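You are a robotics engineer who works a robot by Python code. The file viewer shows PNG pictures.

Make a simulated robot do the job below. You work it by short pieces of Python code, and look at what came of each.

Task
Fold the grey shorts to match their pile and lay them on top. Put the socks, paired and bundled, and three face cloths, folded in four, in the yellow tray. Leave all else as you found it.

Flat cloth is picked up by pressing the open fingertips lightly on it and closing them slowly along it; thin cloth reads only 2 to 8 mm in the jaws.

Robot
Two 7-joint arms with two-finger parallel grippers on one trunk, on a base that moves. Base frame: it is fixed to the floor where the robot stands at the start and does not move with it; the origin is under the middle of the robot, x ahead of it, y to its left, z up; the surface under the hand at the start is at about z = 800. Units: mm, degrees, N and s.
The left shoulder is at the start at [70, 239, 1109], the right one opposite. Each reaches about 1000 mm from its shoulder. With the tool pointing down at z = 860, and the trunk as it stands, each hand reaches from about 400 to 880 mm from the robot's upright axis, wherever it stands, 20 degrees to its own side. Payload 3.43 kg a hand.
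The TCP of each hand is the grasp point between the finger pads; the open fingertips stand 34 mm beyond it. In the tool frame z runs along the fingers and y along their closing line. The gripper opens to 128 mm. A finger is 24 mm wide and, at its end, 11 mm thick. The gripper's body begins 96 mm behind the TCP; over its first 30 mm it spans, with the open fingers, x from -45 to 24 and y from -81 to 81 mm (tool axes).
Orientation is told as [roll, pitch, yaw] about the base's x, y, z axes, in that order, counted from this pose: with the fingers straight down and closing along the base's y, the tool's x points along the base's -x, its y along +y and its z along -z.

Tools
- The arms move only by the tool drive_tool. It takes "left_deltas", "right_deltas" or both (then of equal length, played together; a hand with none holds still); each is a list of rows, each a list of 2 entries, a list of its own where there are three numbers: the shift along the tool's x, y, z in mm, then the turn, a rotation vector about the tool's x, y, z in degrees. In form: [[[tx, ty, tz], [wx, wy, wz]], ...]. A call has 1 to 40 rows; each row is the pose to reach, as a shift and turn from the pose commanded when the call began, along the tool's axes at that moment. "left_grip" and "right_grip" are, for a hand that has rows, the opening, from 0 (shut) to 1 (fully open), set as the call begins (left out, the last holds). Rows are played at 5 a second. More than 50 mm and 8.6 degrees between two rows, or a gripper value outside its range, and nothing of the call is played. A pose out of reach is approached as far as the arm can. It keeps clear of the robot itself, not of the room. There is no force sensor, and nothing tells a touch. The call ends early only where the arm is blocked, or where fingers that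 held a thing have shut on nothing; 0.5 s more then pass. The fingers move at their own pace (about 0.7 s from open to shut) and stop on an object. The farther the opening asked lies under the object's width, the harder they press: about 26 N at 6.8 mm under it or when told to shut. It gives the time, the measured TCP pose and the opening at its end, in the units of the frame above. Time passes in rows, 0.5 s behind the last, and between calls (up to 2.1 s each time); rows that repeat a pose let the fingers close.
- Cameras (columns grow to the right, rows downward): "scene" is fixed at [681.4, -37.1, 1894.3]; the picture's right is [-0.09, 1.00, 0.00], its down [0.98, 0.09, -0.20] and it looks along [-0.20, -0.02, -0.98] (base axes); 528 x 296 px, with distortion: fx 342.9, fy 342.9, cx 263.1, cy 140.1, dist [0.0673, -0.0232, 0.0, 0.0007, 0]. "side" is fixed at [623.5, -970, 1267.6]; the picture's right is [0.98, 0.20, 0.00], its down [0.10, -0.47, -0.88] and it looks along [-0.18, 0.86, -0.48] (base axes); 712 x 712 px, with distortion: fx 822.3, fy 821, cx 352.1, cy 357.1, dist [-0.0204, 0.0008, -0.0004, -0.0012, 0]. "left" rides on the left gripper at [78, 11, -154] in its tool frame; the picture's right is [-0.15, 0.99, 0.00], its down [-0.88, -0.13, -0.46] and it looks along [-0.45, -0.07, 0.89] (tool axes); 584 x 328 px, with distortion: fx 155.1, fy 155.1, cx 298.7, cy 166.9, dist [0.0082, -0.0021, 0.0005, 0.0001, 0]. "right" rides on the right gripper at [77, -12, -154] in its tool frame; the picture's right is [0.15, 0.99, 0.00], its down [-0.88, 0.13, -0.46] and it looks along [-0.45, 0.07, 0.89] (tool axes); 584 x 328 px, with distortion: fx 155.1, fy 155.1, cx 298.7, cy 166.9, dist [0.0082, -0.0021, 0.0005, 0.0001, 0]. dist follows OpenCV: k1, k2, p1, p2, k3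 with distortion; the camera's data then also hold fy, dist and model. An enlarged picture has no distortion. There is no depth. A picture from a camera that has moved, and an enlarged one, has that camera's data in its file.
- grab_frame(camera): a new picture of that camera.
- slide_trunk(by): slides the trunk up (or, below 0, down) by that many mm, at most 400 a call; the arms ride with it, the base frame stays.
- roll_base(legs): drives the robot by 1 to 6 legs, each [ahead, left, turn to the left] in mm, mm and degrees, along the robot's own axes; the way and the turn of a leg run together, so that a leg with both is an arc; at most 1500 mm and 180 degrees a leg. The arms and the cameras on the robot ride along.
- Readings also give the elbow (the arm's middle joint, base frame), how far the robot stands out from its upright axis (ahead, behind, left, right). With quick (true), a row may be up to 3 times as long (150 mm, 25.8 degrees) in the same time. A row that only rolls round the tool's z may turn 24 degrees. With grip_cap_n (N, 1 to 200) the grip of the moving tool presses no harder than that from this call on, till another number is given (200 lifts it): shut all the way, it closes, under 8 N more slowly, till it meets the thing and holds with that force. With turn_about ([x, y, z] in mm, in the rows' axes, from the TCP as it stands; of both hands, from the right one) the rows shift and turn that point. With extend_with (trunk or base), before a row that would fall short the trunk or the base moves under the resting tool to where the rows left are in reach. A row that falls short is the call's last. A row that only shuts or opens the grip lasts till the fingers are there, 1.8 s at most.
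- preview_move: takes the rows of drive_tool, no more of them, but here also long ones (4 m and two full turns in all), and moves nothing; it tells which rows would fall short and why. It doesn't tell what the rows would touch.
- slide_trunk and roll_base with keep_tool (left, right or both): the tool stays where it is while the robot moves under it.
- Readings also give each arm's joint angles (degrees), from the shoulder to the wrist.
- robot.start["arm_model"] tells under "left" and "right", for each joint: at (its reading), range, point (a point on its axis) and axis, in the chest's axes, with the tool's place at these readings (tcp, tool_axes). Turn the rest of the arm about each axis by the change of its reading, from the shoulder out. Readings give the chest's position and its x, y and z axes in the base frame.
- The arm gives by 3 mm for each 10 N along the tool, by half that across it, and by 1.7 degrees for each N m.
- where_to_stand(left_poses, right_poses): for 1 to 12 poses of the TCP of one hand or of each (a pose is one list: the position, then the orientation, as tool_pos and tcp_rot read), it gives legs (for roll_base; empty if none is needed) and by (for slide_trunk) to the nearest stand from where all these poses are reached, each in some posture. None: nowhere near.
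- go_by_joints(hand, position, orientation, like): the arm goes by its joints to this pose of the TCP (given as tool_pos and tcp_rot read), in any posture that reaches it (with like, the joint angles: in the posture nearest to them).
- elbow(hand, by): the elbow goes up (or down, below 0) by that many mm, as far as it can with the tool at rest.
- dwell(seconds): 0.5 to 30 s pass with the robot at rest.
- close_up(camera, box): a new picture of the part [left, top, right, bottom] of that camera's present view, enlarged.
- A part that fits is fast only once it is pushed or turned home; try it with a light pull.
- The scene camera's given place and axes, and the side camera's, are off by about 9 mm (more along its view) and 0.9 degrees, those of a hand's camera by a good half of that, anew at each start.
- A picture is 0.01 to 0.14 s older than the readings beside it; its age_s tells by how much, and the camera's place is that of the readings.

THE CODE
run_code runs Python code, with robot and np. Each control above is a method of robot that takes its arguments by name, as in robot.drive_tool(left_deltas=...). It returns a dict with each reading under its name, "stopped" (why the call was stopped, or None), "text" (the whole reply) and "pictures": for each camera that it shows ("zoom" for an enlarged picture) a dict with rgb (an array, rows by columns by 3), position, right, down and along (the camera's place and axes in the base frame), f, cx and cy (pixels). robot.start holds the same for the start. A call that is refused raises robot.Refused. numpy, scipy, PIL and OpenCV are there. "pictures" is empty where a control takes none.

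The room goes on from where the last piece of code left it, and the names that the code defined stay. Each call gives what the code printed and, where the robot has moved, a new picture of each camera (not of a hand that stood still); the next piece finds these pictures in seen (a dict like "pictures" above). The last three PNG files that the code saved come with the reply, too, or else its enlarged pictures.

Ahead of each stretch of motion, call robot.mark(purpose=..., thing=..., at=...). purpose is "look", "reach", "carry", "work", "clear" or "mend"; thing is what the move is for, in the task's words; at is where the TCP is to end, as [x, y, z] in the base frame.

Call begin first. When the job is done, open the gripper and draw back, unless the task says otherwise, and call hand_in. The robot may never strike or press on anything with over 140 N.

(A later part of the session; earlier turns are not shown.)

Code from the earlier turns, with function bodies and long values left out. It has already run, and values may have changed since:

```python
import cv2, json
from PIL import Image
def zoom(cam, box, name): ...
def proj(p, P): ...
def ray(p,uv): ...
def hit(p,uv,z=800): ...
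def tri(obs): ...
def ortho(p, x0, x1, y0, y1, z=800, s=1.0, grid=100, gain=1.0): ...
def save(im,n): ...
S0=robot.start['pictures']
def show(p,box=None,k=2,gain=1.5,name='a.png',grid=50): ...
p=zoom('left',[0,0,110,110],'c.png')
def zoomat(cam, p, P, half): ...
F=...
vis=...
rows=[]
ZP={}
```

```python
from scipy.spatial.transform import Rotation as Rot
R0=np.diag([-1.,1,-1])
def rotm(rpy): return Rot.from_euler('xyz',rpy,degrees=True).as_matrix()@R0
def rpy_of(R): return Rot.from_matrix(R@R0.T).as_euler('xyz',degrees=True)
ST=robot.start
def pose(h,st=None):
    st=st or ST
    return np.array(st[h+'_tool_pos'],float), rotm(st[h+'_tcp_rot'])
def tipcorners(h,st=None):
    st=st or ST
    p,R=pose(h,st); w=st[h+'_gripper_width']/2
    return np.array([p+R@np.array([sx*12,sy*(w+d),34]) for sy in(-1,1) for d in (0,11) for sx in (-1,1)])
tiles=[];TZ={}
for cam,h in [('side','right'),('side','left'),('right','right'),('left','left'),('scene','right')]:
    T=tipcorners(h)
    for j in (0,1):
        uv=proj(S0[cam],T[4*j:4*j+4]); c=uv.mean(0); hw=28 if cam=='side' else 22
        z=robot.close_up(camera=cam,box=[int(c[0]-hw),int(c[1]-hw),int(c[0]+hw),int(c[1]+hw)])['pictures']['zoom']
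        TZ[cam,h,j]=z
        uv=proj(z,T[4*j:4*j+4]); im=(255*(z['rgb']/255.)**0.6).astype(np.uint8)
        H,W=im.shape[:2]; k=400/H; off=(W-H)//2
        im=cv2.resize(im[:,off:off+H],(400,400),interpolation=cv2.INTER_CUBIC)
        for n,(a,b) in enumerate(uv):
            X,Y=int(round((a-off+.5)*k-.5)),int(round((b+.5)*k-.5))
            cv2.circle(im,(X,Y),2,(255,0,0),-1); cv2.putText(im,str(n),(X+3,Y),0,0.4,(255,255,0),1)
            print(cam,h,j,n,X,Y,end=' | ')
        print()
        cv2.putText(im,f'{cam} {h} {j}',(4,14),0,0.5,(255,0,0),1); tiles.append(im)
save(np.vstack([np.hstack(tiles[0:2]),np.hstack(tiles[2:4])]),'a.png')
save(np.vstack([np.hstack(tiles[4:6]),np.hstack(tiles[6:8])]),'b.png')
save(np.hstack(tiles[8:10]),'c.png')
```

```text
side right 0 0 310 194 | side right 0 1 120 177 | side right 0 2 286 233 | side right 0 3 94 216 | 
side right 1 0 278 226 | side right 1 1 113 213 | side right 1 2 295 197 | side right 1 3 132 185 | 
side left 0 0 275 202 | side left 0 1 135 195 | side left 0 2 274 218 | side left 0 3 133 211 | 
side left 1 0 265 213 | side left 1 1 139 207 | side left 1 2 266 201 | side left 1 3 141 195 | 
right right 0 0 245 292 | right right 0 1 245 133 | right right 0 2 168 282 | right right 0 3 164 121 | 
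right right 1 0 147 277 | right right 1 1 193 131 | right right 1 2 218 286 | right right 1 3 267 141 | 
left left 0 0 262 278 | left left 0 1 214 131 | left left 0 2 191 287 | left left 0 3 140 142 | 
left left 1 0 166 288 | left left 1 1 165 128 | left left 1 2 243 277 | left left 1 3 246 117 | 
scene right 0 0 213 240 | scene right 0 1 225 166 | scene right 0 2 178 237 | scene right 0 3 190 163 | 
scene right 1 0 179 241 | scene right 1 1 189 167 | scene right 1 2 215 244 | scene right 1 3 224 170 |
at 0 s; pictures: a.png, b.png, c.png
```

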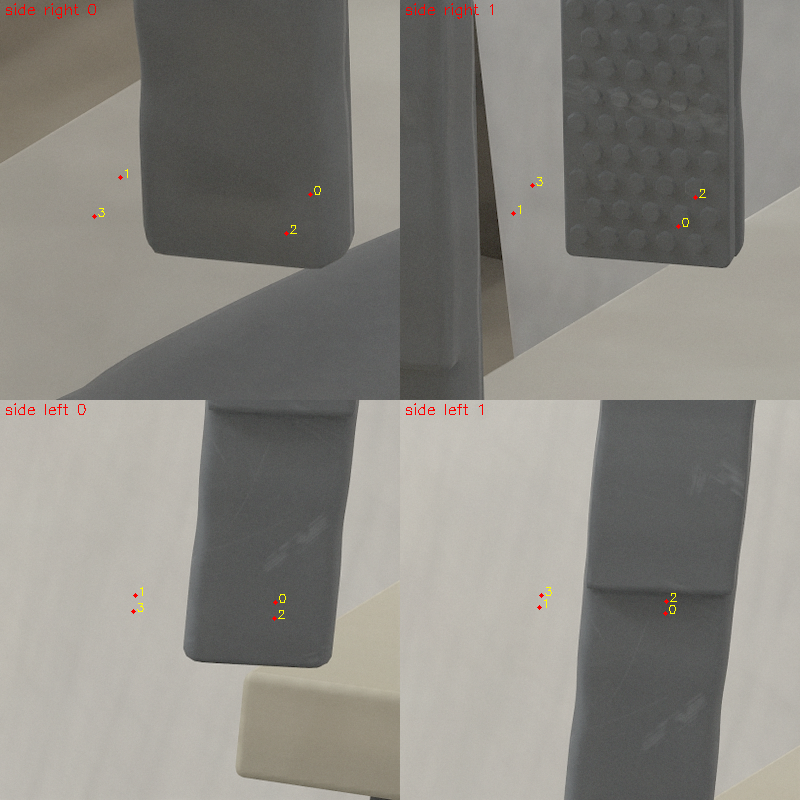

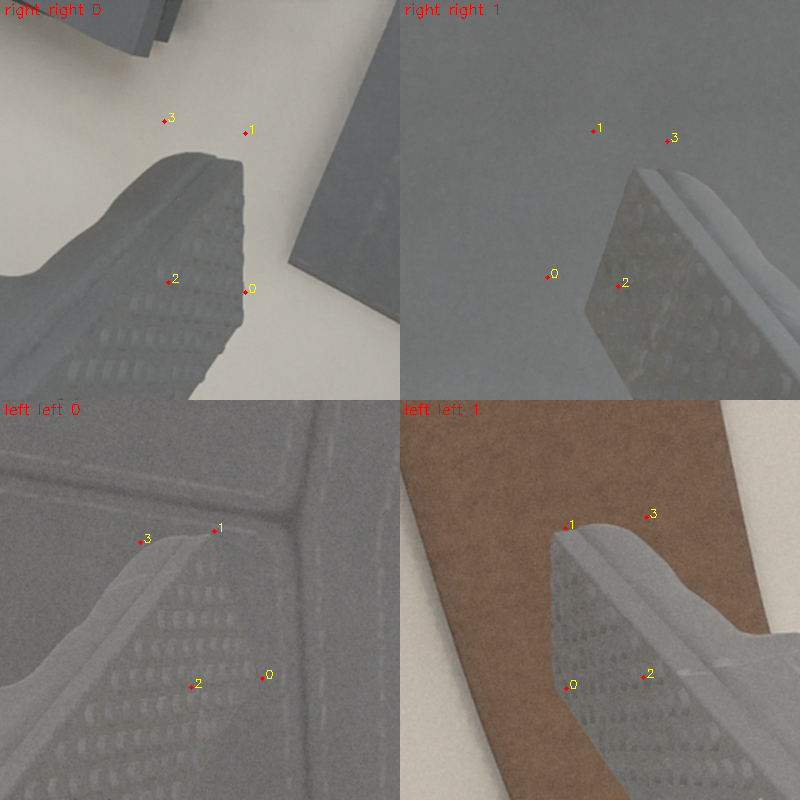

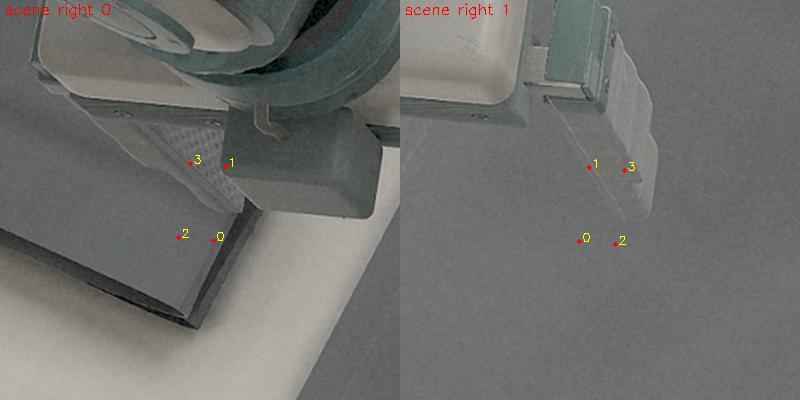

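```python
from scipy.optimize import least_squares
CAL={c:np.zeros(6) for c in ['scene','side','left','right']}
def corr(p,cam,c=None):
    c=CAL[cam] if c is None else c
    q=dict(p); 
    # correction expressed in the axes of the un-zoomed camera
    M=np.stack([p['right'],p['down'],p['along']],1)
    M2=M@Rot.from_rotvec(np.radians(c[3:])).as_matrix()
    q['position']=p['position']+M@c[:3]; q['right'],q['down'],q['along']=M2.T
    return q
print([ (k,np.round(ZP[k]['along']-S0[k[1]]['along'],4)) for k in list(ZP)[:8]])
pk={'A':{'scene':(155,144),'right':(133,174),'side':(125,203)},
'B':{'scene':(156,140),'right':(128,185),'left':(141,173),'side':(112,189)},
'C':{'scene':(160,134),'right':(130,183),'left':(148,162),'side':(119,178)},
'D':{'scene':(153,148),'left':(135,170)},
'E':{'scene':(172,141),'left':(122,162)},
'F':{'scene':(162,154),'left':(131,163)},
'G':{'scene':(187,155),'left':(97,158)},
'H':{'scene':(179,156),'right':(213,202),'left':(111,151),'side':(10,186)},
'I':{'scene':(169,147),'left':(125,139),'side':(75,174)}}
dz={'A':5,'B':3,'C':3,'D':4,'E':4,'F':4,'G':-1,'H':4,'I':5}
OBS=[]
for k,d in pk.items():
    x,y=F[k]
    for cam,(a,b) in d.items():
        P=np.array([x-50+b/3,y-50+a/3,800.])
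        OBS.append((k,cam,S0[cam],proj(S0[cam],P)))
tp={('side','right',0):{2:(337,268),3:(146,252)},('side','right',1):{0:(330,268),1:(166,255)},('side','left',0):{2:(327,268),3:(186,262)},
('right','right',0):{0:(243,323),1:(243,162)},('right','right',1):{0:(184,312),1:(235,168)},
('left','left',0):{0:(254,284),1:(211,134)},('left','left',1):{0:(154,286),1:(152,133)},
('scene','right',0):{0:(240,214)},('scene','right',1):{0:(218,217),2:(250,219)}}
KN=[]
for (cam,h,j),d in tp.items():
    z=TZ[cam,h,j]; H,W=z['rgb'].shape[:2]; k=400/H; off=(W-H)//2
    for n,(X,Y) in d.items():
        uv=((X+.5)/k-.5+off,(Y+.5)/k-.5)
        KN.append((cam,S0[cam],tipcorners(h)[4*j+n],proj(S0[cam],z['position']+500*ray(z,uv))))
cams=list(CAL); keys=list(pk)
def res(v):
    C={c:v[6*i:6*i+6] for i,c in enumerate(cams)}; zt=v[24]; Ps={k:v[25+3*i:28+3*i] for i,k in enumerate(keys)}
    r=[]
    for c in cams:
        s=1 if c in('scene','side') else 0.55
        r+=list(C[c][:3]/(np.array([5,5,8])*s))+list(C[c][3:]/(0.55*s))
    for k,cam,p,uv in OBS:
        q=corr(p,cam,C[cam]); d=ray(q,uv); e=np.cross(Ps[k]-q['position'],d); r+=list(e/0.8)
    for cam,p,P,uv in KN:
        q=corr(p,cam,C[cam]); d=ray(q,uv); e=np.cross(P-q['position'],d); r+=list(e/(0.5 if cam in('left','right') else 1.2))
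    for k in keys: r.append((Ps[k][2]-zt-dz[k])/1.5)
    return np.array(r)
v0=np.r_[np.zeros(24),800,np.concatenate([[F[k][0],F[k][1],803] for k in keys])]
sol=least_squares(res,v0); v=sol.x
cov=np.linalg.inv(sol.jac.T@sol.jac); sd=np.sqrt(np.diag(cov))
for i,c in enumerate(cams): CAL[c]=v[6*i:6*i+6]; print(c,np.round(CAL[c],2),np.round(sd[6*i:6*i+6],2))
print('zt',v[24],sd[24],'cost',sol.cost,len(sol.fun))
for i,k in enumerate(keys): print(k,np.round(v[25+3*i:28+3*i],1),np.round(sd[25+3*i:28+3*i],1))
```

```text
[(('A', 'scene'), array([0., 0., 0.])), (('A', 'right'), array([0., 0., 0.])), (('A', 'side'), array([0., 0., 0.])), (('B', 'scene'), array([0., 0., 0.])), (('B', 'right'), array([0., 0., 0.])), (('B', 'left'), array([0., 0., 0.])), (('B', 'side'), array([0., 0., 0.])), (('C', 'scene'), array([0., 0., 0.]))]
scene [-1.56  2.14 12.98 -0.2  -0.6  -0.38] [3.27 3.45 1.74 0.19 0.18 0.09]
side [-0.27  1.01 -0.29  0.44 -0.47 -0.27] [1.8  1.97 2.73 0.14 0.12 0.14]
left [ 1.8  -0.55 -2.43 -0.11 -0.14  0.01] [0.48 0.62 0.67 0.15 0.1  0.08]
right [-3.2  -4.37  8.83  0.27  0.17 -0.1 ] [0.5  0.67 0.69 0.17 0.11 0.1 ]
zt 798.2435991773445 1.079398897706516 cost 23.887715563335465 162
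A [ 241.3 -289.2  804.4] [1.  0.8 1.3]
B [ 508.9 -380.7  800.3] [0.7 0.7 1. ]
C [ 573.  -402.8  800.4] [0.8 0.8 1. ]
D [ 840.6 -496.2  803.3] [1.3 1.6 1.6]
E [511.  123.9 802.4] [0.9 0.8 1.8]
F [884.8  -3.7 803. ] [1.3 0.9 1.5]
G [530.4 683.3 797.2] [1.4 3.  1.7]
H [738.  558.  801.3] [1.3 2.3 1.5]
I [843.2 279.9 802.9] [1.2 1.2 1.2]
at 0 s; pictures: none, as the robot has not moved
```

```python
ZT=798.3
e1=hit(corr(S0['scene'],'scene'),proj(S0['scene'],[180,-296.7,800]),ZT); G=v[25+18:28+18]
dv=(G-e1)[:2]; dv/=np.linalg.norm(dv); TH=np.degrees(np.arctan2(-dv[0],dv[1])); print(TH)
U=np.array([np.cos(np.radians(TH)),np.sin(np.radians(TH)),0]); V=np.array([-U[1],U[0],0]); Z=np.array([0,0,1.])
def W(u,v_,h=0): return U*u+V*v_+Z*(ZT+h)
def T(P): P=np.asarray(P,float); return np.array([P@U,P@V,P[2]-ZT])
print('edge',T(e1),T(G))
for i,k in enumerate(keys): print(k,np.round(T(v[25+3*i:28+3*i]),1))
def tortho(ps,u0,u1,v0,v1,h=0,s=1.0,grid=50,gam=1.5):
    us=np.arange(u0,u1,1/s); vs=np.arange(v0,v1,1/s)
    A,B=np.meshgrid(us,vs,indexing='ij')
    P=A[...,None]*U+B[...,None]*V+Z*(ZT+h)
    im=np.zeros(A.shape+(3,),np.uint8)
    if isinstance(ps,dict): ps=[ps]
    for p in ps:
        uv=proj(p,P).astype(np.float32); H,Wd=p['rgb'].shape[:2]
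        m=(uv[...,0]>=0)&(uv[...,0]<=Wd-1)&(uv[...,1]>=0)&(uv[...,1]<=H-1)&(((P-p['position'])@p['along'])>5)
        t=cv2.remap(p['rgb'],uv[...,0],uv[...,1],cv2.INTER_CUBIC); im[m]=t[m]
    im=(255*(im/255.)**(1/gam)).astype(np.uint8)
    if grid:
        ov=im.copy()
        for x in range(int(np.ceil(u0/grid))*grid,int(u1),grid): cv2.line(ov,(0,int((x-u0)*s)),(im.shape[1],int((x-u0)*s)),(0,255,255),1)
        for y in range(int(np.ceil(v0/grid))*grid,int(v1),grid): cv2.line(ov,(int((y-v0)*s),0),(int((y-v0)*s),im.shape[0]),(0,255,255),1)
        im=cv2.addWeighted(im,0.8,ov,0.2,0)
        for x in range(int(np.ceil(u0/grid))*grid,int(u1),grid): cv2.putText(im,str(x),(2,int((x-u0)*s)-2),0,0.4,(255,0,0),1)
        for y in range(int(np.ceil(v0/grid))*grid,int(v1),grid): cv2.putText(im,str(y),(int((y-v0)*s)+2,12),0,0.4,(255,0,0),1)
    return im
def cur(cam):
    return robot.grab_frame(camera=cam)['pictures'][cam]
def tiles_of(cam,u0,u1,v0,v1,h=0,mag=3,p=None):
    p=p or cur(cam); q=corr(p,cam); H,Wd=p['rgb'].shape[:2]
    pts=np.array([W(a,b,h) for a in np.linspace(u0,u1,9) for b in np.linspace(v0,v1,9)])
    pts=pts[((pts-q['position'])@q['along'])>20]
    uv=proj(q,pts); x0,y0=np.maximum(uv.min(0),0); x1,y1=np.minimum(uv.max(0),[Wd,H])
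    tw,th=Wd/mag,H/mag; out=[q]
    if x1<=x0 or y1<=y0: return out
    nx=int(np.ceil((x1-x0)/(tw*.9))); ny=int(np.ceil((y1-y0)/(th*.9)))
    for i in range(nx):
        for j in range(ny):
            cx=x0+(i+.5)*(x1-x0)/nx; cy=y0+(j+.5)*(y1-y0)/ny
            a=int(np.clip(cx-tw/2,0,Wd-tw)); b=int(np.clip(cy-th/2,0,H-th))
            out.append(corr(robot.close_up(camera=cam,box=[a,b,int(a+tw),int(b+th)])['pictures']['zoom'],cam))
    return out
def top(u0,u1,v0,v1,h=3,s=1.0,cam='scene',mag=3,name='a.png',grid=50,gam=1.5):
    ps=tiles_of(cam,u0,u1,v0,v1,h,mag); im=tortho(ps,u0,u1,v0,v1,h,s,grid,gam); save(im,name); return ps
ps0=top(200,1100,-850,950,s=0.85,mag=2.5)
_=top(250,1000,-700,100,s=1.4,cam='side',mag=1.5,name='b.png')
```

```text
-18.835691065772117
edge [ 281.35636993 -230.76017142    0.        ] [281.35636993 817.92740385  -1.11800609]
A [ 321.7 -195.8    6.1]
B [ 604.6 -196.     2. ]
C [ 672.4 -196.2    2.1]
D [ 955.8 -198.2    5. ]
E [443.6 282.3   4.1]
F [838.6 282.1   4.7]
G [281.4 817.9  -1.1]
H [518.3 766.4   3. ]
I [707.7 537.2   4.6]
at 0 s; pictures: a.png, b.png
```

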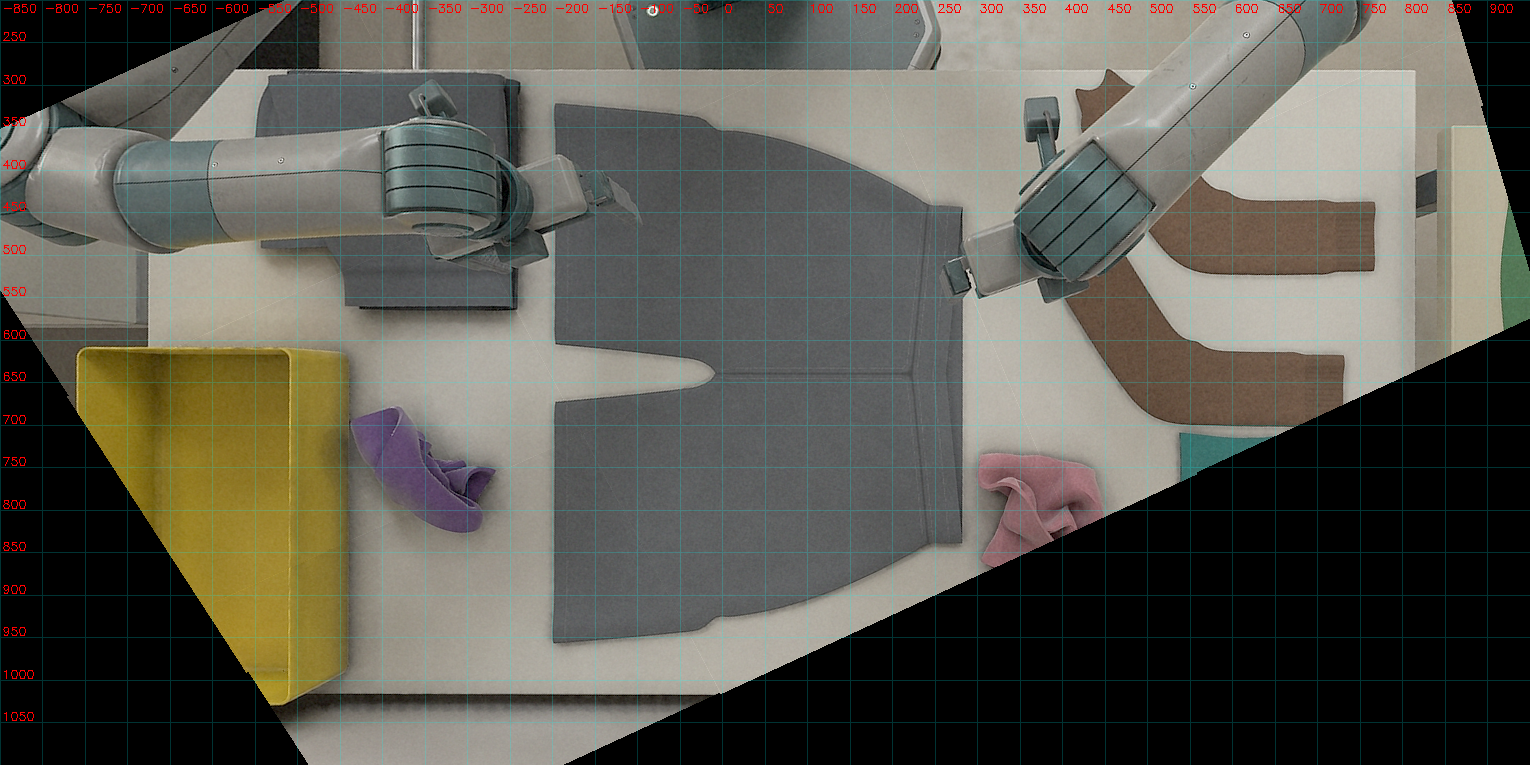

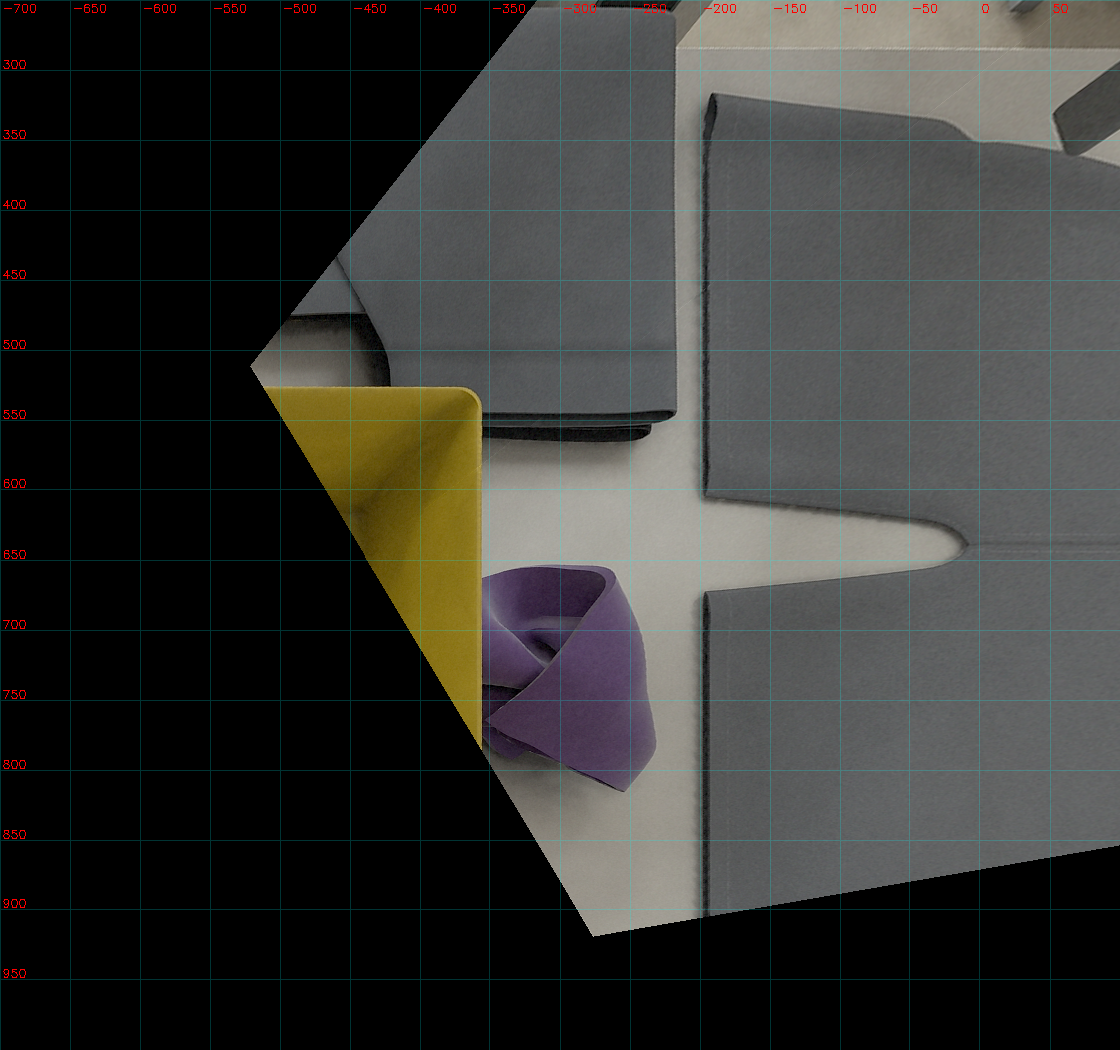

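```python
sd_=corr(S0['side'],'side'); sc_=corr(S0['scene'],'scene')
def hity(p,uv,y):
    d=ray(p,uv); return p['position']+d*(y-p['position'][1])/d[1]
for uv in [(72,250),(92,400),(168,200),(150,230),(95,247),(165,120)]:
    print(uv,[np.round(hity(sd_,uv,y)) for y in (-100,0,100)])
def Rt(yaw=0,tilt=0,axis=None):
    # yaw in table axes; then a lean about a horizontal world axis
    R=Rot.from_euler('z',yaw+TH,degrees=True).as_matrix()@R0
    if tilt: R=Rot.from_rotvec(np.radians(tilt)*np.asarray(axis,float)).as_matrix()@R
    return R
def P6(p,R): return [float(a) for a in np.r_[p,rpy_of(R)]]
r=robot.where_to_stand(left_poses=[P6(W(825,255,34),Rt(-90))],right_poses=[P6(W(940,-170,34),Rt(-90))]); print(r['text'])
r=robot.where_to_stand(left_poses=[P6(W(825,255,34),Rt(-90)),P6(W(440,255,44),Rt(-90,-35,V))],right_poses=[P6(W(940,-170,34),Rt(-90)),P6(W(330,-170,44),Rt(-90,-35,V))]); print(r['text'])
print(Rt(-90,-35,V)[:,2]@U)
p=zoom('side',[0,0,400,450],'a.png')
```

```text
(72, 250) [array([  78., -100.,  903.]), array([ 15.,   0., 862.]), array([-48., 100., 820.])]
(92, 400) [array([  69., -100.,  684.]), array([  6.,   0., 617.]), array([-58., 100., 550.])]
(168, 200) [array([ 214., -100.,  977.]), array([167.,   0., 943.]), array([120., 100., 910.])]
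(150, 230) [array([ 186., -100.,  938.]), array([136.,   0., 900.]), array([ 86., 100., 862.])]
(95, 247) [array([ 110., -100.,  910.]), array([ 51.,   0., 869.]), array([ -8., 100., 828.])]
(165, 120) [array([ 221., -100., 1069.]), array([ 174.,    0., 1047.]), array([ 128.,  100., 1024.])]
legs: [[225.0, -75.0, 0.0]]
by: 0.0
legs: [[300.0, 75.0, 0.0]]
by: 200.0
0.5735764363510462
at 0 s; pictures: scene, side, a.png
```

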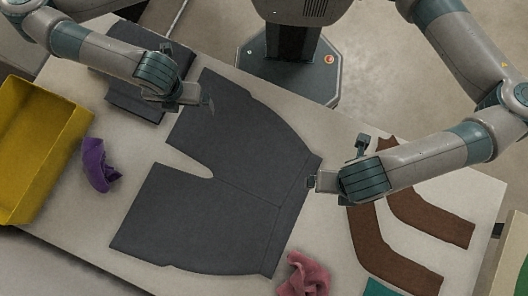

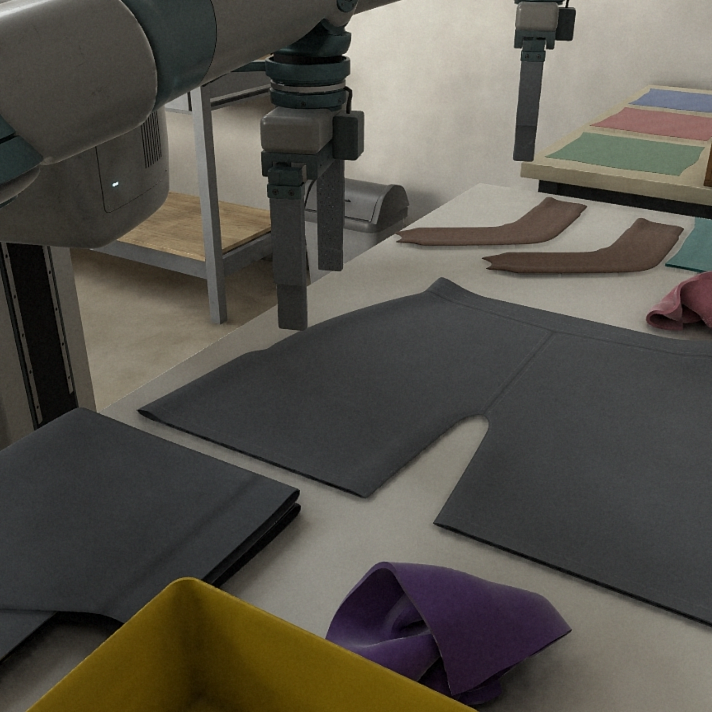

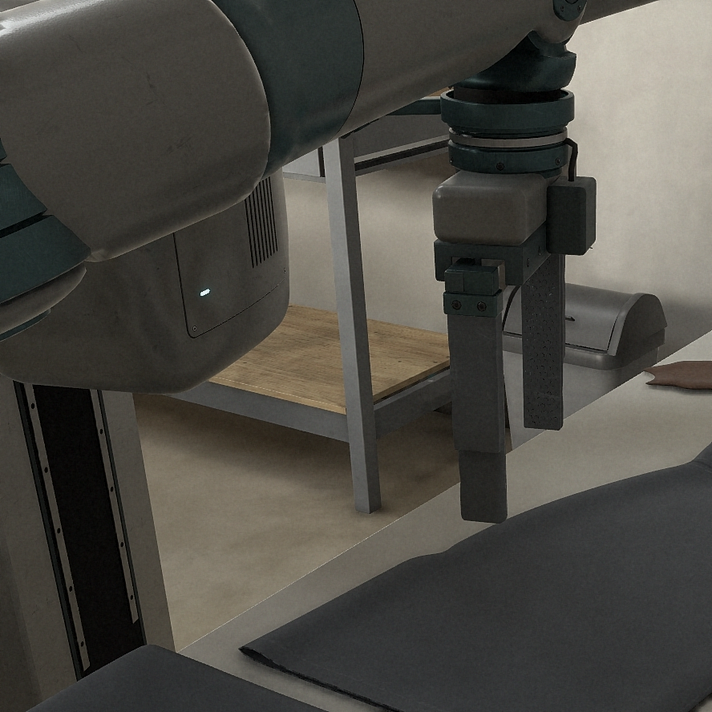

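```python
from scipy.interpolate import PchipInterpolator
from scipy.spatial.transform import Slerp
HANDS=('left','right')
CMD={h:pose(h) for h in HANDS}
def upd(r,sync=()):
    global ST
    ST={**ST,**{k:v_ for k,v_ in r.items() if k not in('pictures',)}}
    for h in sync: CMD[h]=pose(h)
def base_T():
    x,y,a=ST['robot x, y, heading']; t=T([x,y,ZT]); return t[0],t[1],a-TH
def tip(h,meas=True):
    p,R=pose(h) if meas else CMD[h]; return T(p+34*R[:,2])
def status():
    for h in HANDS:
        p,R=pose(h); print(h,'tip',np.round(tip(h),1),'cmd',np.round(tip(h,False),1),'w',ST[h+'_gripper_width'],'j',np.round(ST[h+'_joint angles']),'elb',np.round(T(ST[h+'_elbow'])))
    print('base',np.round(base_T(),1),'chest z',ST['chest position'][2],'t',ST['time_s'],'stopped',ST['stopped'])
def K(u,v_,h,yaw=None,tilt=0,axis=None,R=None):
    # waypoint of the FINGERTIP in table coordinates
    return (np.array([u,v_,h],float), R if R is not None else Rt(yaw,tilt,axis))
def tcp_of(k): return W(*k[0])-34*k[1][:,2], k[1]
def ang(Ra,Rb): return np.degrees(Rot.from_matrix(Ra.T@Rb).magnitude())
def plan(wps,vmax=42,wmax=7.5,ramp=2.0,slow_end=0,start=None):
    hs=list(wps); n=len(wps[hs[0]])
    L={h:[((start or {}).get(h) or (tip(h,False),CMD[h][1]))]+list(wps[h]) for h in hs}
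    seg=[max(max(np.linalg.norm(L[h][i+1][0]-L[h][i][0])/vmax,ang(L[h][i][1],L[h][i+1][1])/wmax) for h in hs)+1e-3 for i in range(n)]
    s=np.r_[0,np.cumsum(seg)]
    fp={h:PchipInterpolator(s,np.array([k[0] for k in L[h]])) for h in hs}
    fr={h:Slerp(s,Rot.from_matrix(np.array([k[1] for k in L[h]]))) for h in hs}
    ss=np.linspace(0,s[-1],600); c=np.zeros(599)
    for h in hs:
        Rm=fr[h](ss); P=fp[h](ss); Pt=P-34*np.stack([Rm.as_matrix()[:,:,2]@a for a in (U,V,Z)],1)
        c=np.maximum(c,np.linalg.norm(np.diff(P,axis=0),axis=1)/vmax); c=np.maximum(c,np.linalg.norm(np.diff(Pt,axis=0),axis=1)/vmax)
        c=np.maximum(c,np.degrees((Rm[:-1].inv()*Rm[1:]).magnitude())/wmax)
    C=np.r_[0,np.cumsum(c+1e-9)]; tot=C[-1]
    re=max(ramp,slow_end)
    N=max(2,int(np.ceil(tot+(ramp+re)/2)))
    tt=np.linspace(0,N,2001); vel=np.minimum(1,np.minimum(tt/ramp+.1,(N-tt)/re+.1)); d=np.r_[0,np.cumsum((vel[1:]+vel[:-1])/2)]; d=d/d[-1]*tot
    sN=np.interp(np.interp(np.arange(1,N+1),tt,d),C,ss); sN[-1]=s[-1]
    return {h:[tcp_of((fp[h](x),fr[h](x).as_matrix())) for x in sN] for h in hs}
def deltas(rows,c):
    p0,Rc=c
    return [[[float(a) for a in Rc.T@(p-p0)],[float(a) for a in np.degrees(Rot.from_matrix(Rc.T@R).as_rotvec())]] for p,R in rows]
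def play(rows,grip=None,**kw):
    hs=list(rows); N=len(rows[hs[0]]); i=0
    while i<N:
        n=min(40,N-i)
        a={h+'_deltas':deltas(rows[h][i:i+n],CMD[h]) for h in hs}
        if grip and i==0:
            for h,g in grip.items(): a[h+'_grip']=float(np.clip(g/128.,0,1))
        r=robot.drive_tool(**a,**kw); upd(r)
        for h in hs: CMD[h]=rows[h][i+n-1]
        i+=n
        err=max(np.linalg.norm(pose(h)[0]-CMD[h][0]) for h in hs)
        if r['stopped'] or err>12:
            print('!! STOP',r['stopped'],err); print(r['text']); 
            for h in hs: CMD[h]=pose(h)
            raise RuntimeError('move fell short')
    return r
def go(grip=None,vmax=42,wmax=7.5,ramp=2.0,slow_end=0,kw={},**wps):
    return play(plan(wps,vmax,wmax,ramp,slow_end),grip,**kw)
def grip(n=1,kw={},**g):
    return play({h:[CMD[h]]*n for h in g},g,**kw)
def prev(base=None,dz=0,**wps):
    # preview way points as seen from another stand (u,v,turn) and trunk height
    b0=base_T(); b=base or b0
    Rz=Rot.from_euler('z',b0[2]-b[2],degrees=True).as_matrix()
    a={}
    for h,ks in wps.items():
        rows=[]
        for k in ks:
            p,R=tcp_of(k); rows.append((Rz@(p-W(b[0],b[1],0))+W(b0[0],b0[1],0)-Z*dz,Rz@R))
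        a[h+'_deltas']=deltas(rows,CMD[h])
    r=robot.preview_move(**a); print(r['text'])
def roll_to(u,v_,turn=0,via=(),**kw):
    b=base_T(); legs=[]
    for (tu,tv,tt) in list(via)+[(u,v_,turn)]:
        d=np.array([tu-b[0],tv-b[1]]); da=tt-b[2]
        am=np.radians(b[2]+da/2); k=1 if abs(da)<1e-3 else (np.radians(da)/2)/np.sin(np.radians(da)/2)
        legs.append([float(k*(d[0]*np.cos(am)+d[1]*np.sin(am))),float(k*(-d[0]*np.sin(am)+d[1]*np.cos(am))),float(da)]); b=(tu,tv,tt)
    r=robot.roll_base(legs=legs,**kw); upd(r,HANDS)
    if r['stopped']: print(r['text']); raise RuntimeError('base stopped')
    return r
def mark(purpose,thing,k): robot.mark(purpose=purpose,thing=thing,at=[float(a) for a in (tcp_of(k)[0] if isinstance(k,tuple) else k)])
status()
for nm,uv in [('cart leg',(222,322)),('bin',(345,245))]: print(nm,np.round(T(hit(sd_,uv,0))))
prev(base=(150,40,0),dz=80,left=[K(822,250,100,-90),K(822,250,0,-90),K(790,250,110,-90,-10,V)],right=[K(938,-168,100,-90),K(938,-168,0,-90),K(800,-168,180,-90,-10,V)])
prev(base=(-160,40,0),dz=80,left=[K(490,250,110,-90,-10,V),K(450,250,15,-90,-45,V)],right=[K(490,-168,180,-90,-10,V),K(335,-168,15,-90,-45,V),])
```

```text
left tip [542.2 319.8 208.9] cmd [542.2 319.8 208.9] w 127.9 j [107.  29. -90.  93. 105. -98.  65.] elb [286. 538. 427.]
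right tip [ 506.7 -128.4  156.9] cmd [ 506.7 -128.4  156.9] w 127.9 j [ 105.   60.  -86.  131.  -73.   97. -107.] elb [ 480. -463.  377.]
base [ 1.6  4.7 18.7] chest z 1108.7 t 0.0 stopped None
cart leg [-858. 1309. -798.]
bin [-893. 2206. -798.]
every row is in reach
right hand would fall short: row 2 (row 2: joint 4 at its end (1 is at the shoulder); short by 30.0 mm and 4.0 degrees; the last pose is in reach with the trunk moved by 50.0 mm; with extend_with the robot looks for a place from which the rows are in reach)
at 0 s; pictures: scene, side
```

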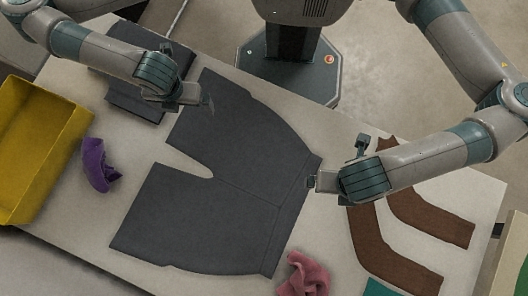

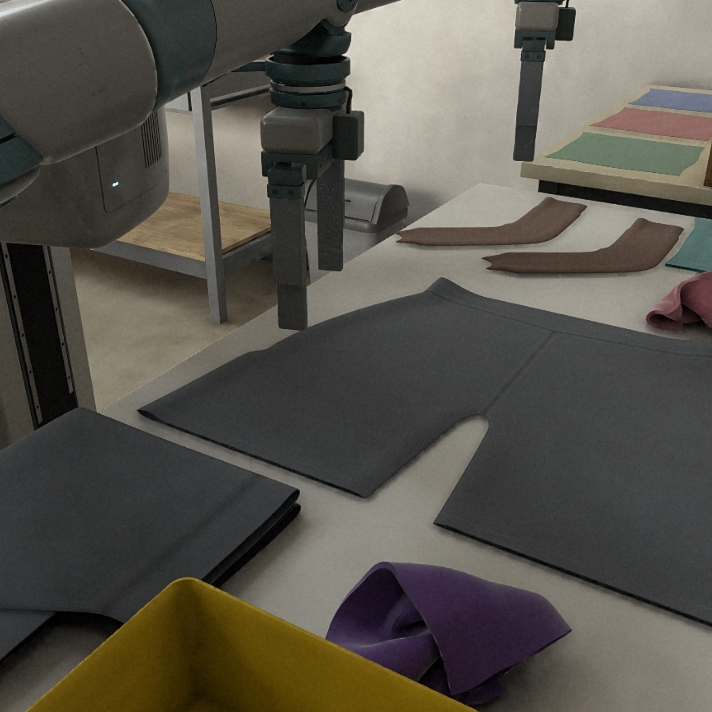

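```python
for dz,u0 in ((130,150),(150,160)):
    prev(base=(u0,40,0),dz=dz,left=[K(822,250,100,-90),K(822,250,0,-90),K(790,250,110,-90,-10,V)],right=[K(938,-168,100,-90),K(938,-168,0,-90),K(800,-168,180,-90,-10,V)])
    prev(base=(u0-320,40,0),dz=dz,left=[K(480,250,110,-90,-10,V),K(450,250,15,-90,-45,V),K(400,250,80,-90,-45,V)],right=[K(480,-168,180,-90,-10,V),K(335,-168,15,-90,-45,V),K(290,-168,70,-90,-45,V)])
```

```text
every row is in reach
right hand would fall short: row 2, 3 (row 2: joint 5 at its end (1 is at the shoulder); short by 32.0 mm and 5.0 degrees; the last pose is in reach with the trunk moved by 100.0 mm; with extend_with the robot looks for a place from which the rows are in reach)
every row is in reach
right hand would fall short: row 2, 3 (row 2: joint 5 at its end (1 is at the shoulder); short by 41.0 mm and 6.0 degrees; the last pose is in reach with the trunk moved by 50.0 mm; with extend_with the robot looks for a place from which the rows are in reach)
at 0 s; pictures: scene, side
```

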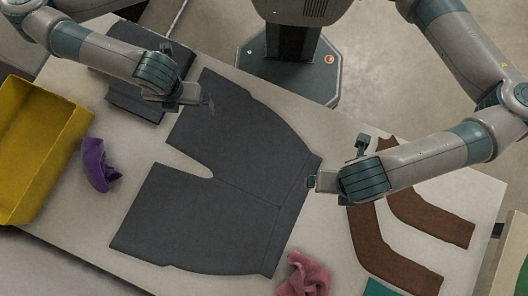

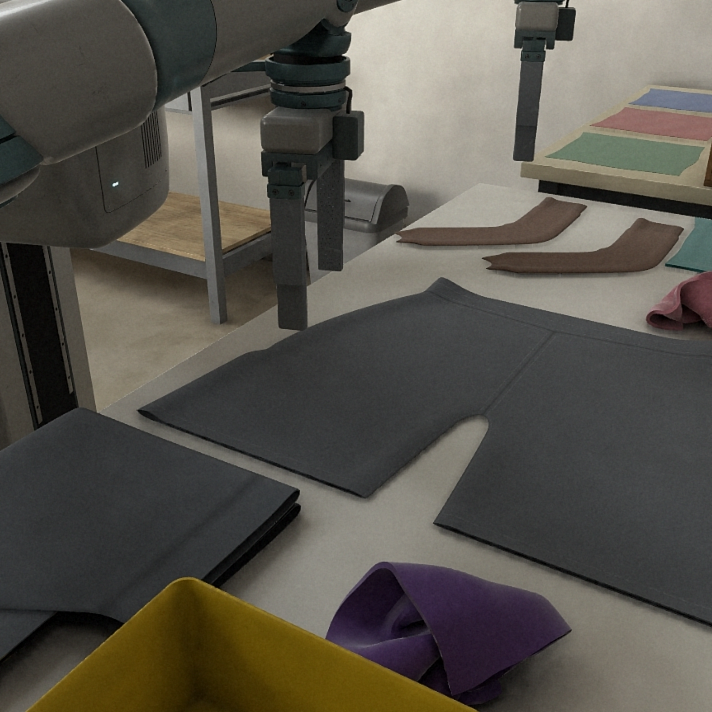

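```python
for dz,ub,vb,tl in ((80,-200,40,40),(100,-190,40,40),(100,-170,40,35),(60,-190,-40,40),(60,-190,120,40),(100,-240,40,45)):
    print(dz,ub,vb,tl)
    prev(base=(ub,vb,0),dz=dz,right=[K(480,-168,180,-90,-10,V),K(335,-168,15,-90,-tl,V),K(305,-168,60,-90,-tl,V)])
```

```text
80 -200 40 40
right hand would fall short: row 3 (row 3: joint 4 at its end (1 is at the shoulder); short by 22.0 mm and 0.0 degrees; the last pose is in reach with the trunk moved by 50.0 mm; with extend_with the robot looks for a place from which the rows are in reach)
100 -190 40 40
right hand would fall short: row 3 (row 3: joint 4 at its end (1 is at the shoulder); short by 21.0 mm and 0.0 degrees; the last pose is in reach with the trunk moved by 50.0 mm; with extend_with the robot looks for a place from which the rows are in reach)
100 -170 40 35
right hand would fall short: row 3 (row 3: joint 4 at its end (1 is at the shoulder); short by 30.0 mm and 0.0 degrees; the last pose is in reach with the trunk moved by 50.0 mm; with extend_with the robot looks for a place from which the rows are in reach)
60 -190 -40 40
right hand would fall short: row 3 (row 3: joint 4 at its end (1 is at the shoulder); short by 19.0 mm and 0.0 degrees; the last pose is in reach with the trunk moved by 50.0 mm; with extend_with the robot looks for a place from which the rows are in reach)
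60 -190 120 40
right hand would fall short: row 3 (row 3: joint 4 at its end (1 is at the shoulder); short by 42.0 mm and 0.0 degrees; the last pose is in reach with the trunk moved by 100.0 mm; with extend_with the robot looks for a place from which the rows are in reach)
100 -240 40 45
right hand would fall short: row 2, 3 (row 2: joint 5 at its end (1 is at the shoulder); short by 7.0 mm and 1.0 degrees; another posture of the arm reaches the last pose; with extend_with the robot looks for a place from which the rows are in reach)
at 0 s; pictures: scene, side
```

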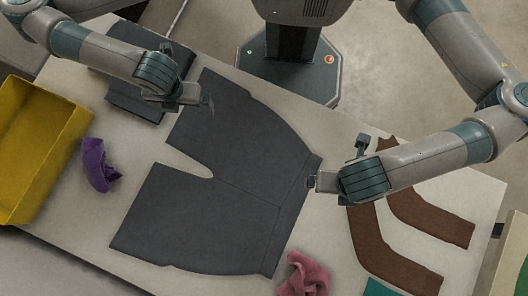

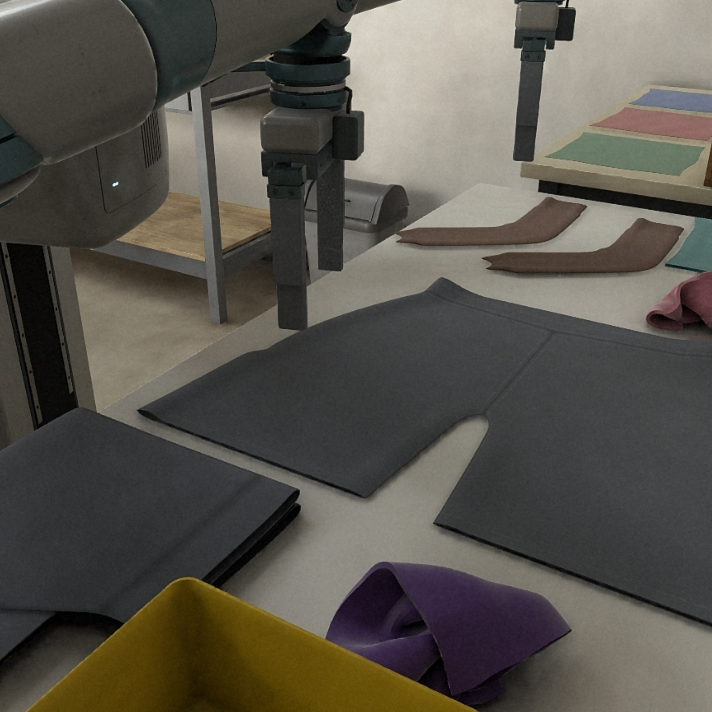

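```python
prev(base=(145,20,0),dz=135,left=[K(822,252,100,-90),K(822,252,0,-90)],right=[K(936,-160,100,-90),K(936,-160,0,-90)])
prev(base=(-180,20,0),dz=135,left=[K(480,252,85,-90,-15,V),K(450,252,12,-90,-38,V)],right=[K(495,-160,175,-90,-15,V),K(335,-160,12,-90,-38,V),K(310,-160,60,-90,-30,V)])
mark('reach','grey shorts',K(936,-160,0,-90))
roll_to(145,20,0)
r=robot.slide_trunk(by=135); upd(r,HANDS)
status()
```

```text
every row is in reach
Traceback (most recent call last):
  File "code14", line 3, in <module>
    prev(base=(-180,20,0),dz=135,left=[K(480,252,85,-90,-15,V),K(450,252,12,-90,-38,V)],right=[K(495,-160,175,-90,-15,V),K(335,-160,12,-90,-38,V),K(310,-160,60,-90,-30,V)])
    ~~~~^^^^^^^^^^^^^^^^^^^^^^^^^^^^^^^^^^^^^^^^^^^^^^^^^^^^^^^^^^^^^^^^^^^^^^^^^^^^^^^^^^^^^^^^^^^^^^^^^^^^^^^^^^^^^^^^^^^^^^^^^^^^^^^^^^^^^^^^^^^^^^^^^^^^^^^^^^^^^^^^^^^^
  File "code11", line 74, in prev
    r=robot.preview_move(**a); print(r['text'])
Refused: give rows for one hand, or as many for the one as for the other
at 0 s; pictures: scene, side
```

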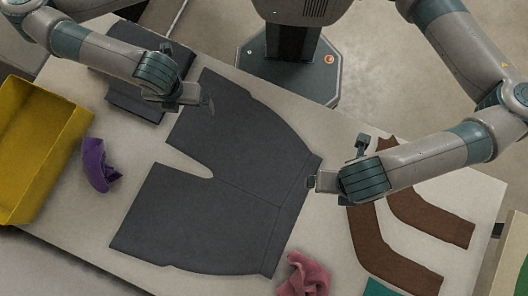

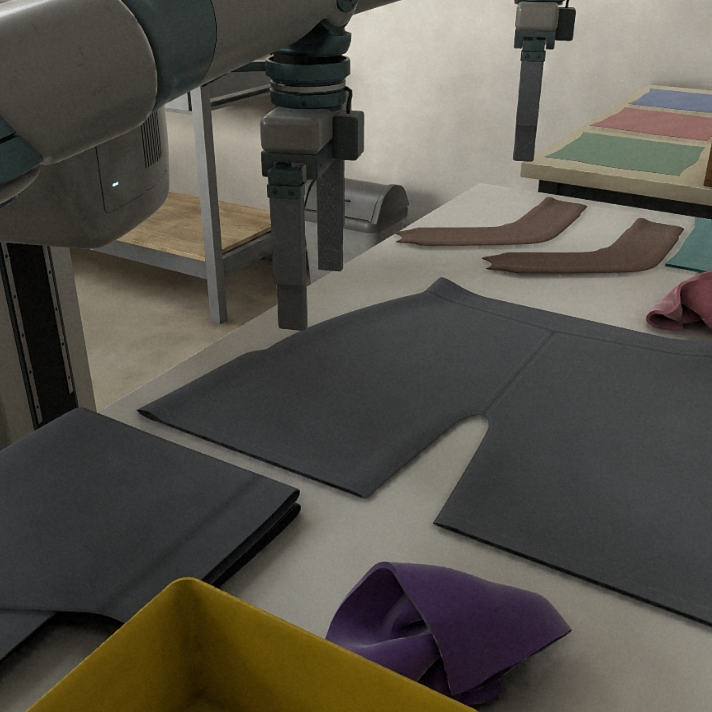

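```python
prev(base=(-180,20,0),dz=135,left=[K(480,252,85,-90,-15,V),K(450,252,12,-90,-38,V),K(425,252,60,-90,-30,V)],right=[K(495,-160,175,-90,-15,V),K(335,-160,12,-90,-38,V),K(310,-160,60,-90,-30,V)])
mark('reach','grey shorts',K(936,-160,0,-90))
roll_to(145,20,0)
r=robot.slide_trunk(by=135); upd(r,HANDS)
status()
```

```text
every row is in reach
left tip [755.6 145.3 343.5] cmd [755.6 145.3 343.5] w 127.9 j [107.  29. -90.  93. 106. -98.  65.] elb [581. 434. 562.]
right tip [ 579.5 -268.3  291.3] cmd [ 579.5 -268.3  291.3] w 127.9 j [ 105.   60.  -86.  131.  -73.   97. -107.] elb [ 447. -577.  511.]
base [1.396e+02 1.470e+01 1.000e-01] chest z 1243.2 t 4.5 stopped None
at 4 s; pictures: scene, right, left, side
```

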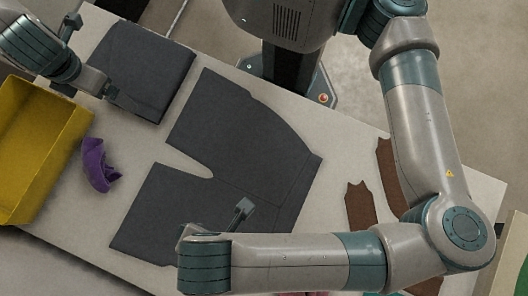

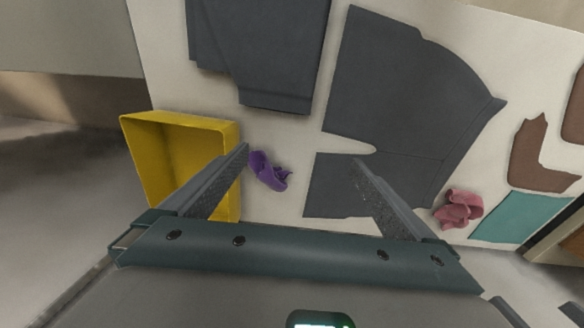

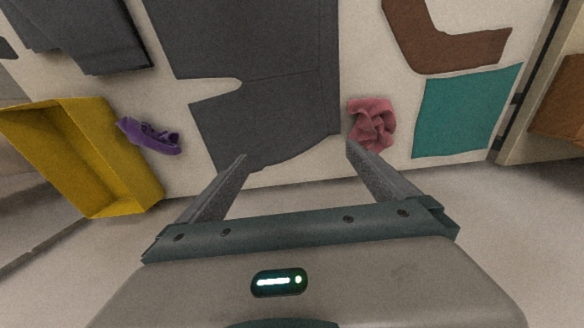

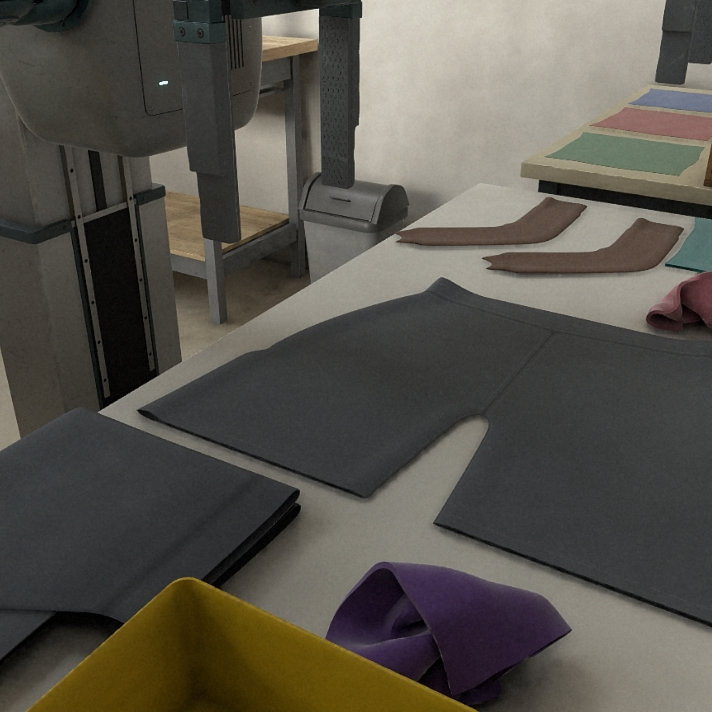

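```python
PILE0=top(230,650,-620,-170,h=25,s=2.2,mag=4,name='a.png',gam=2)
L1=top(550,1080,-250,900,h=4,s=1.3,cam='left',mag=3,name='b.png')
R1=top(230,1080,-750,400,h=4,s=1.1,cam='right',mag=3,name='c.png')
```

```text
at 4 s; pictures: a.png, b.png, c.png
```

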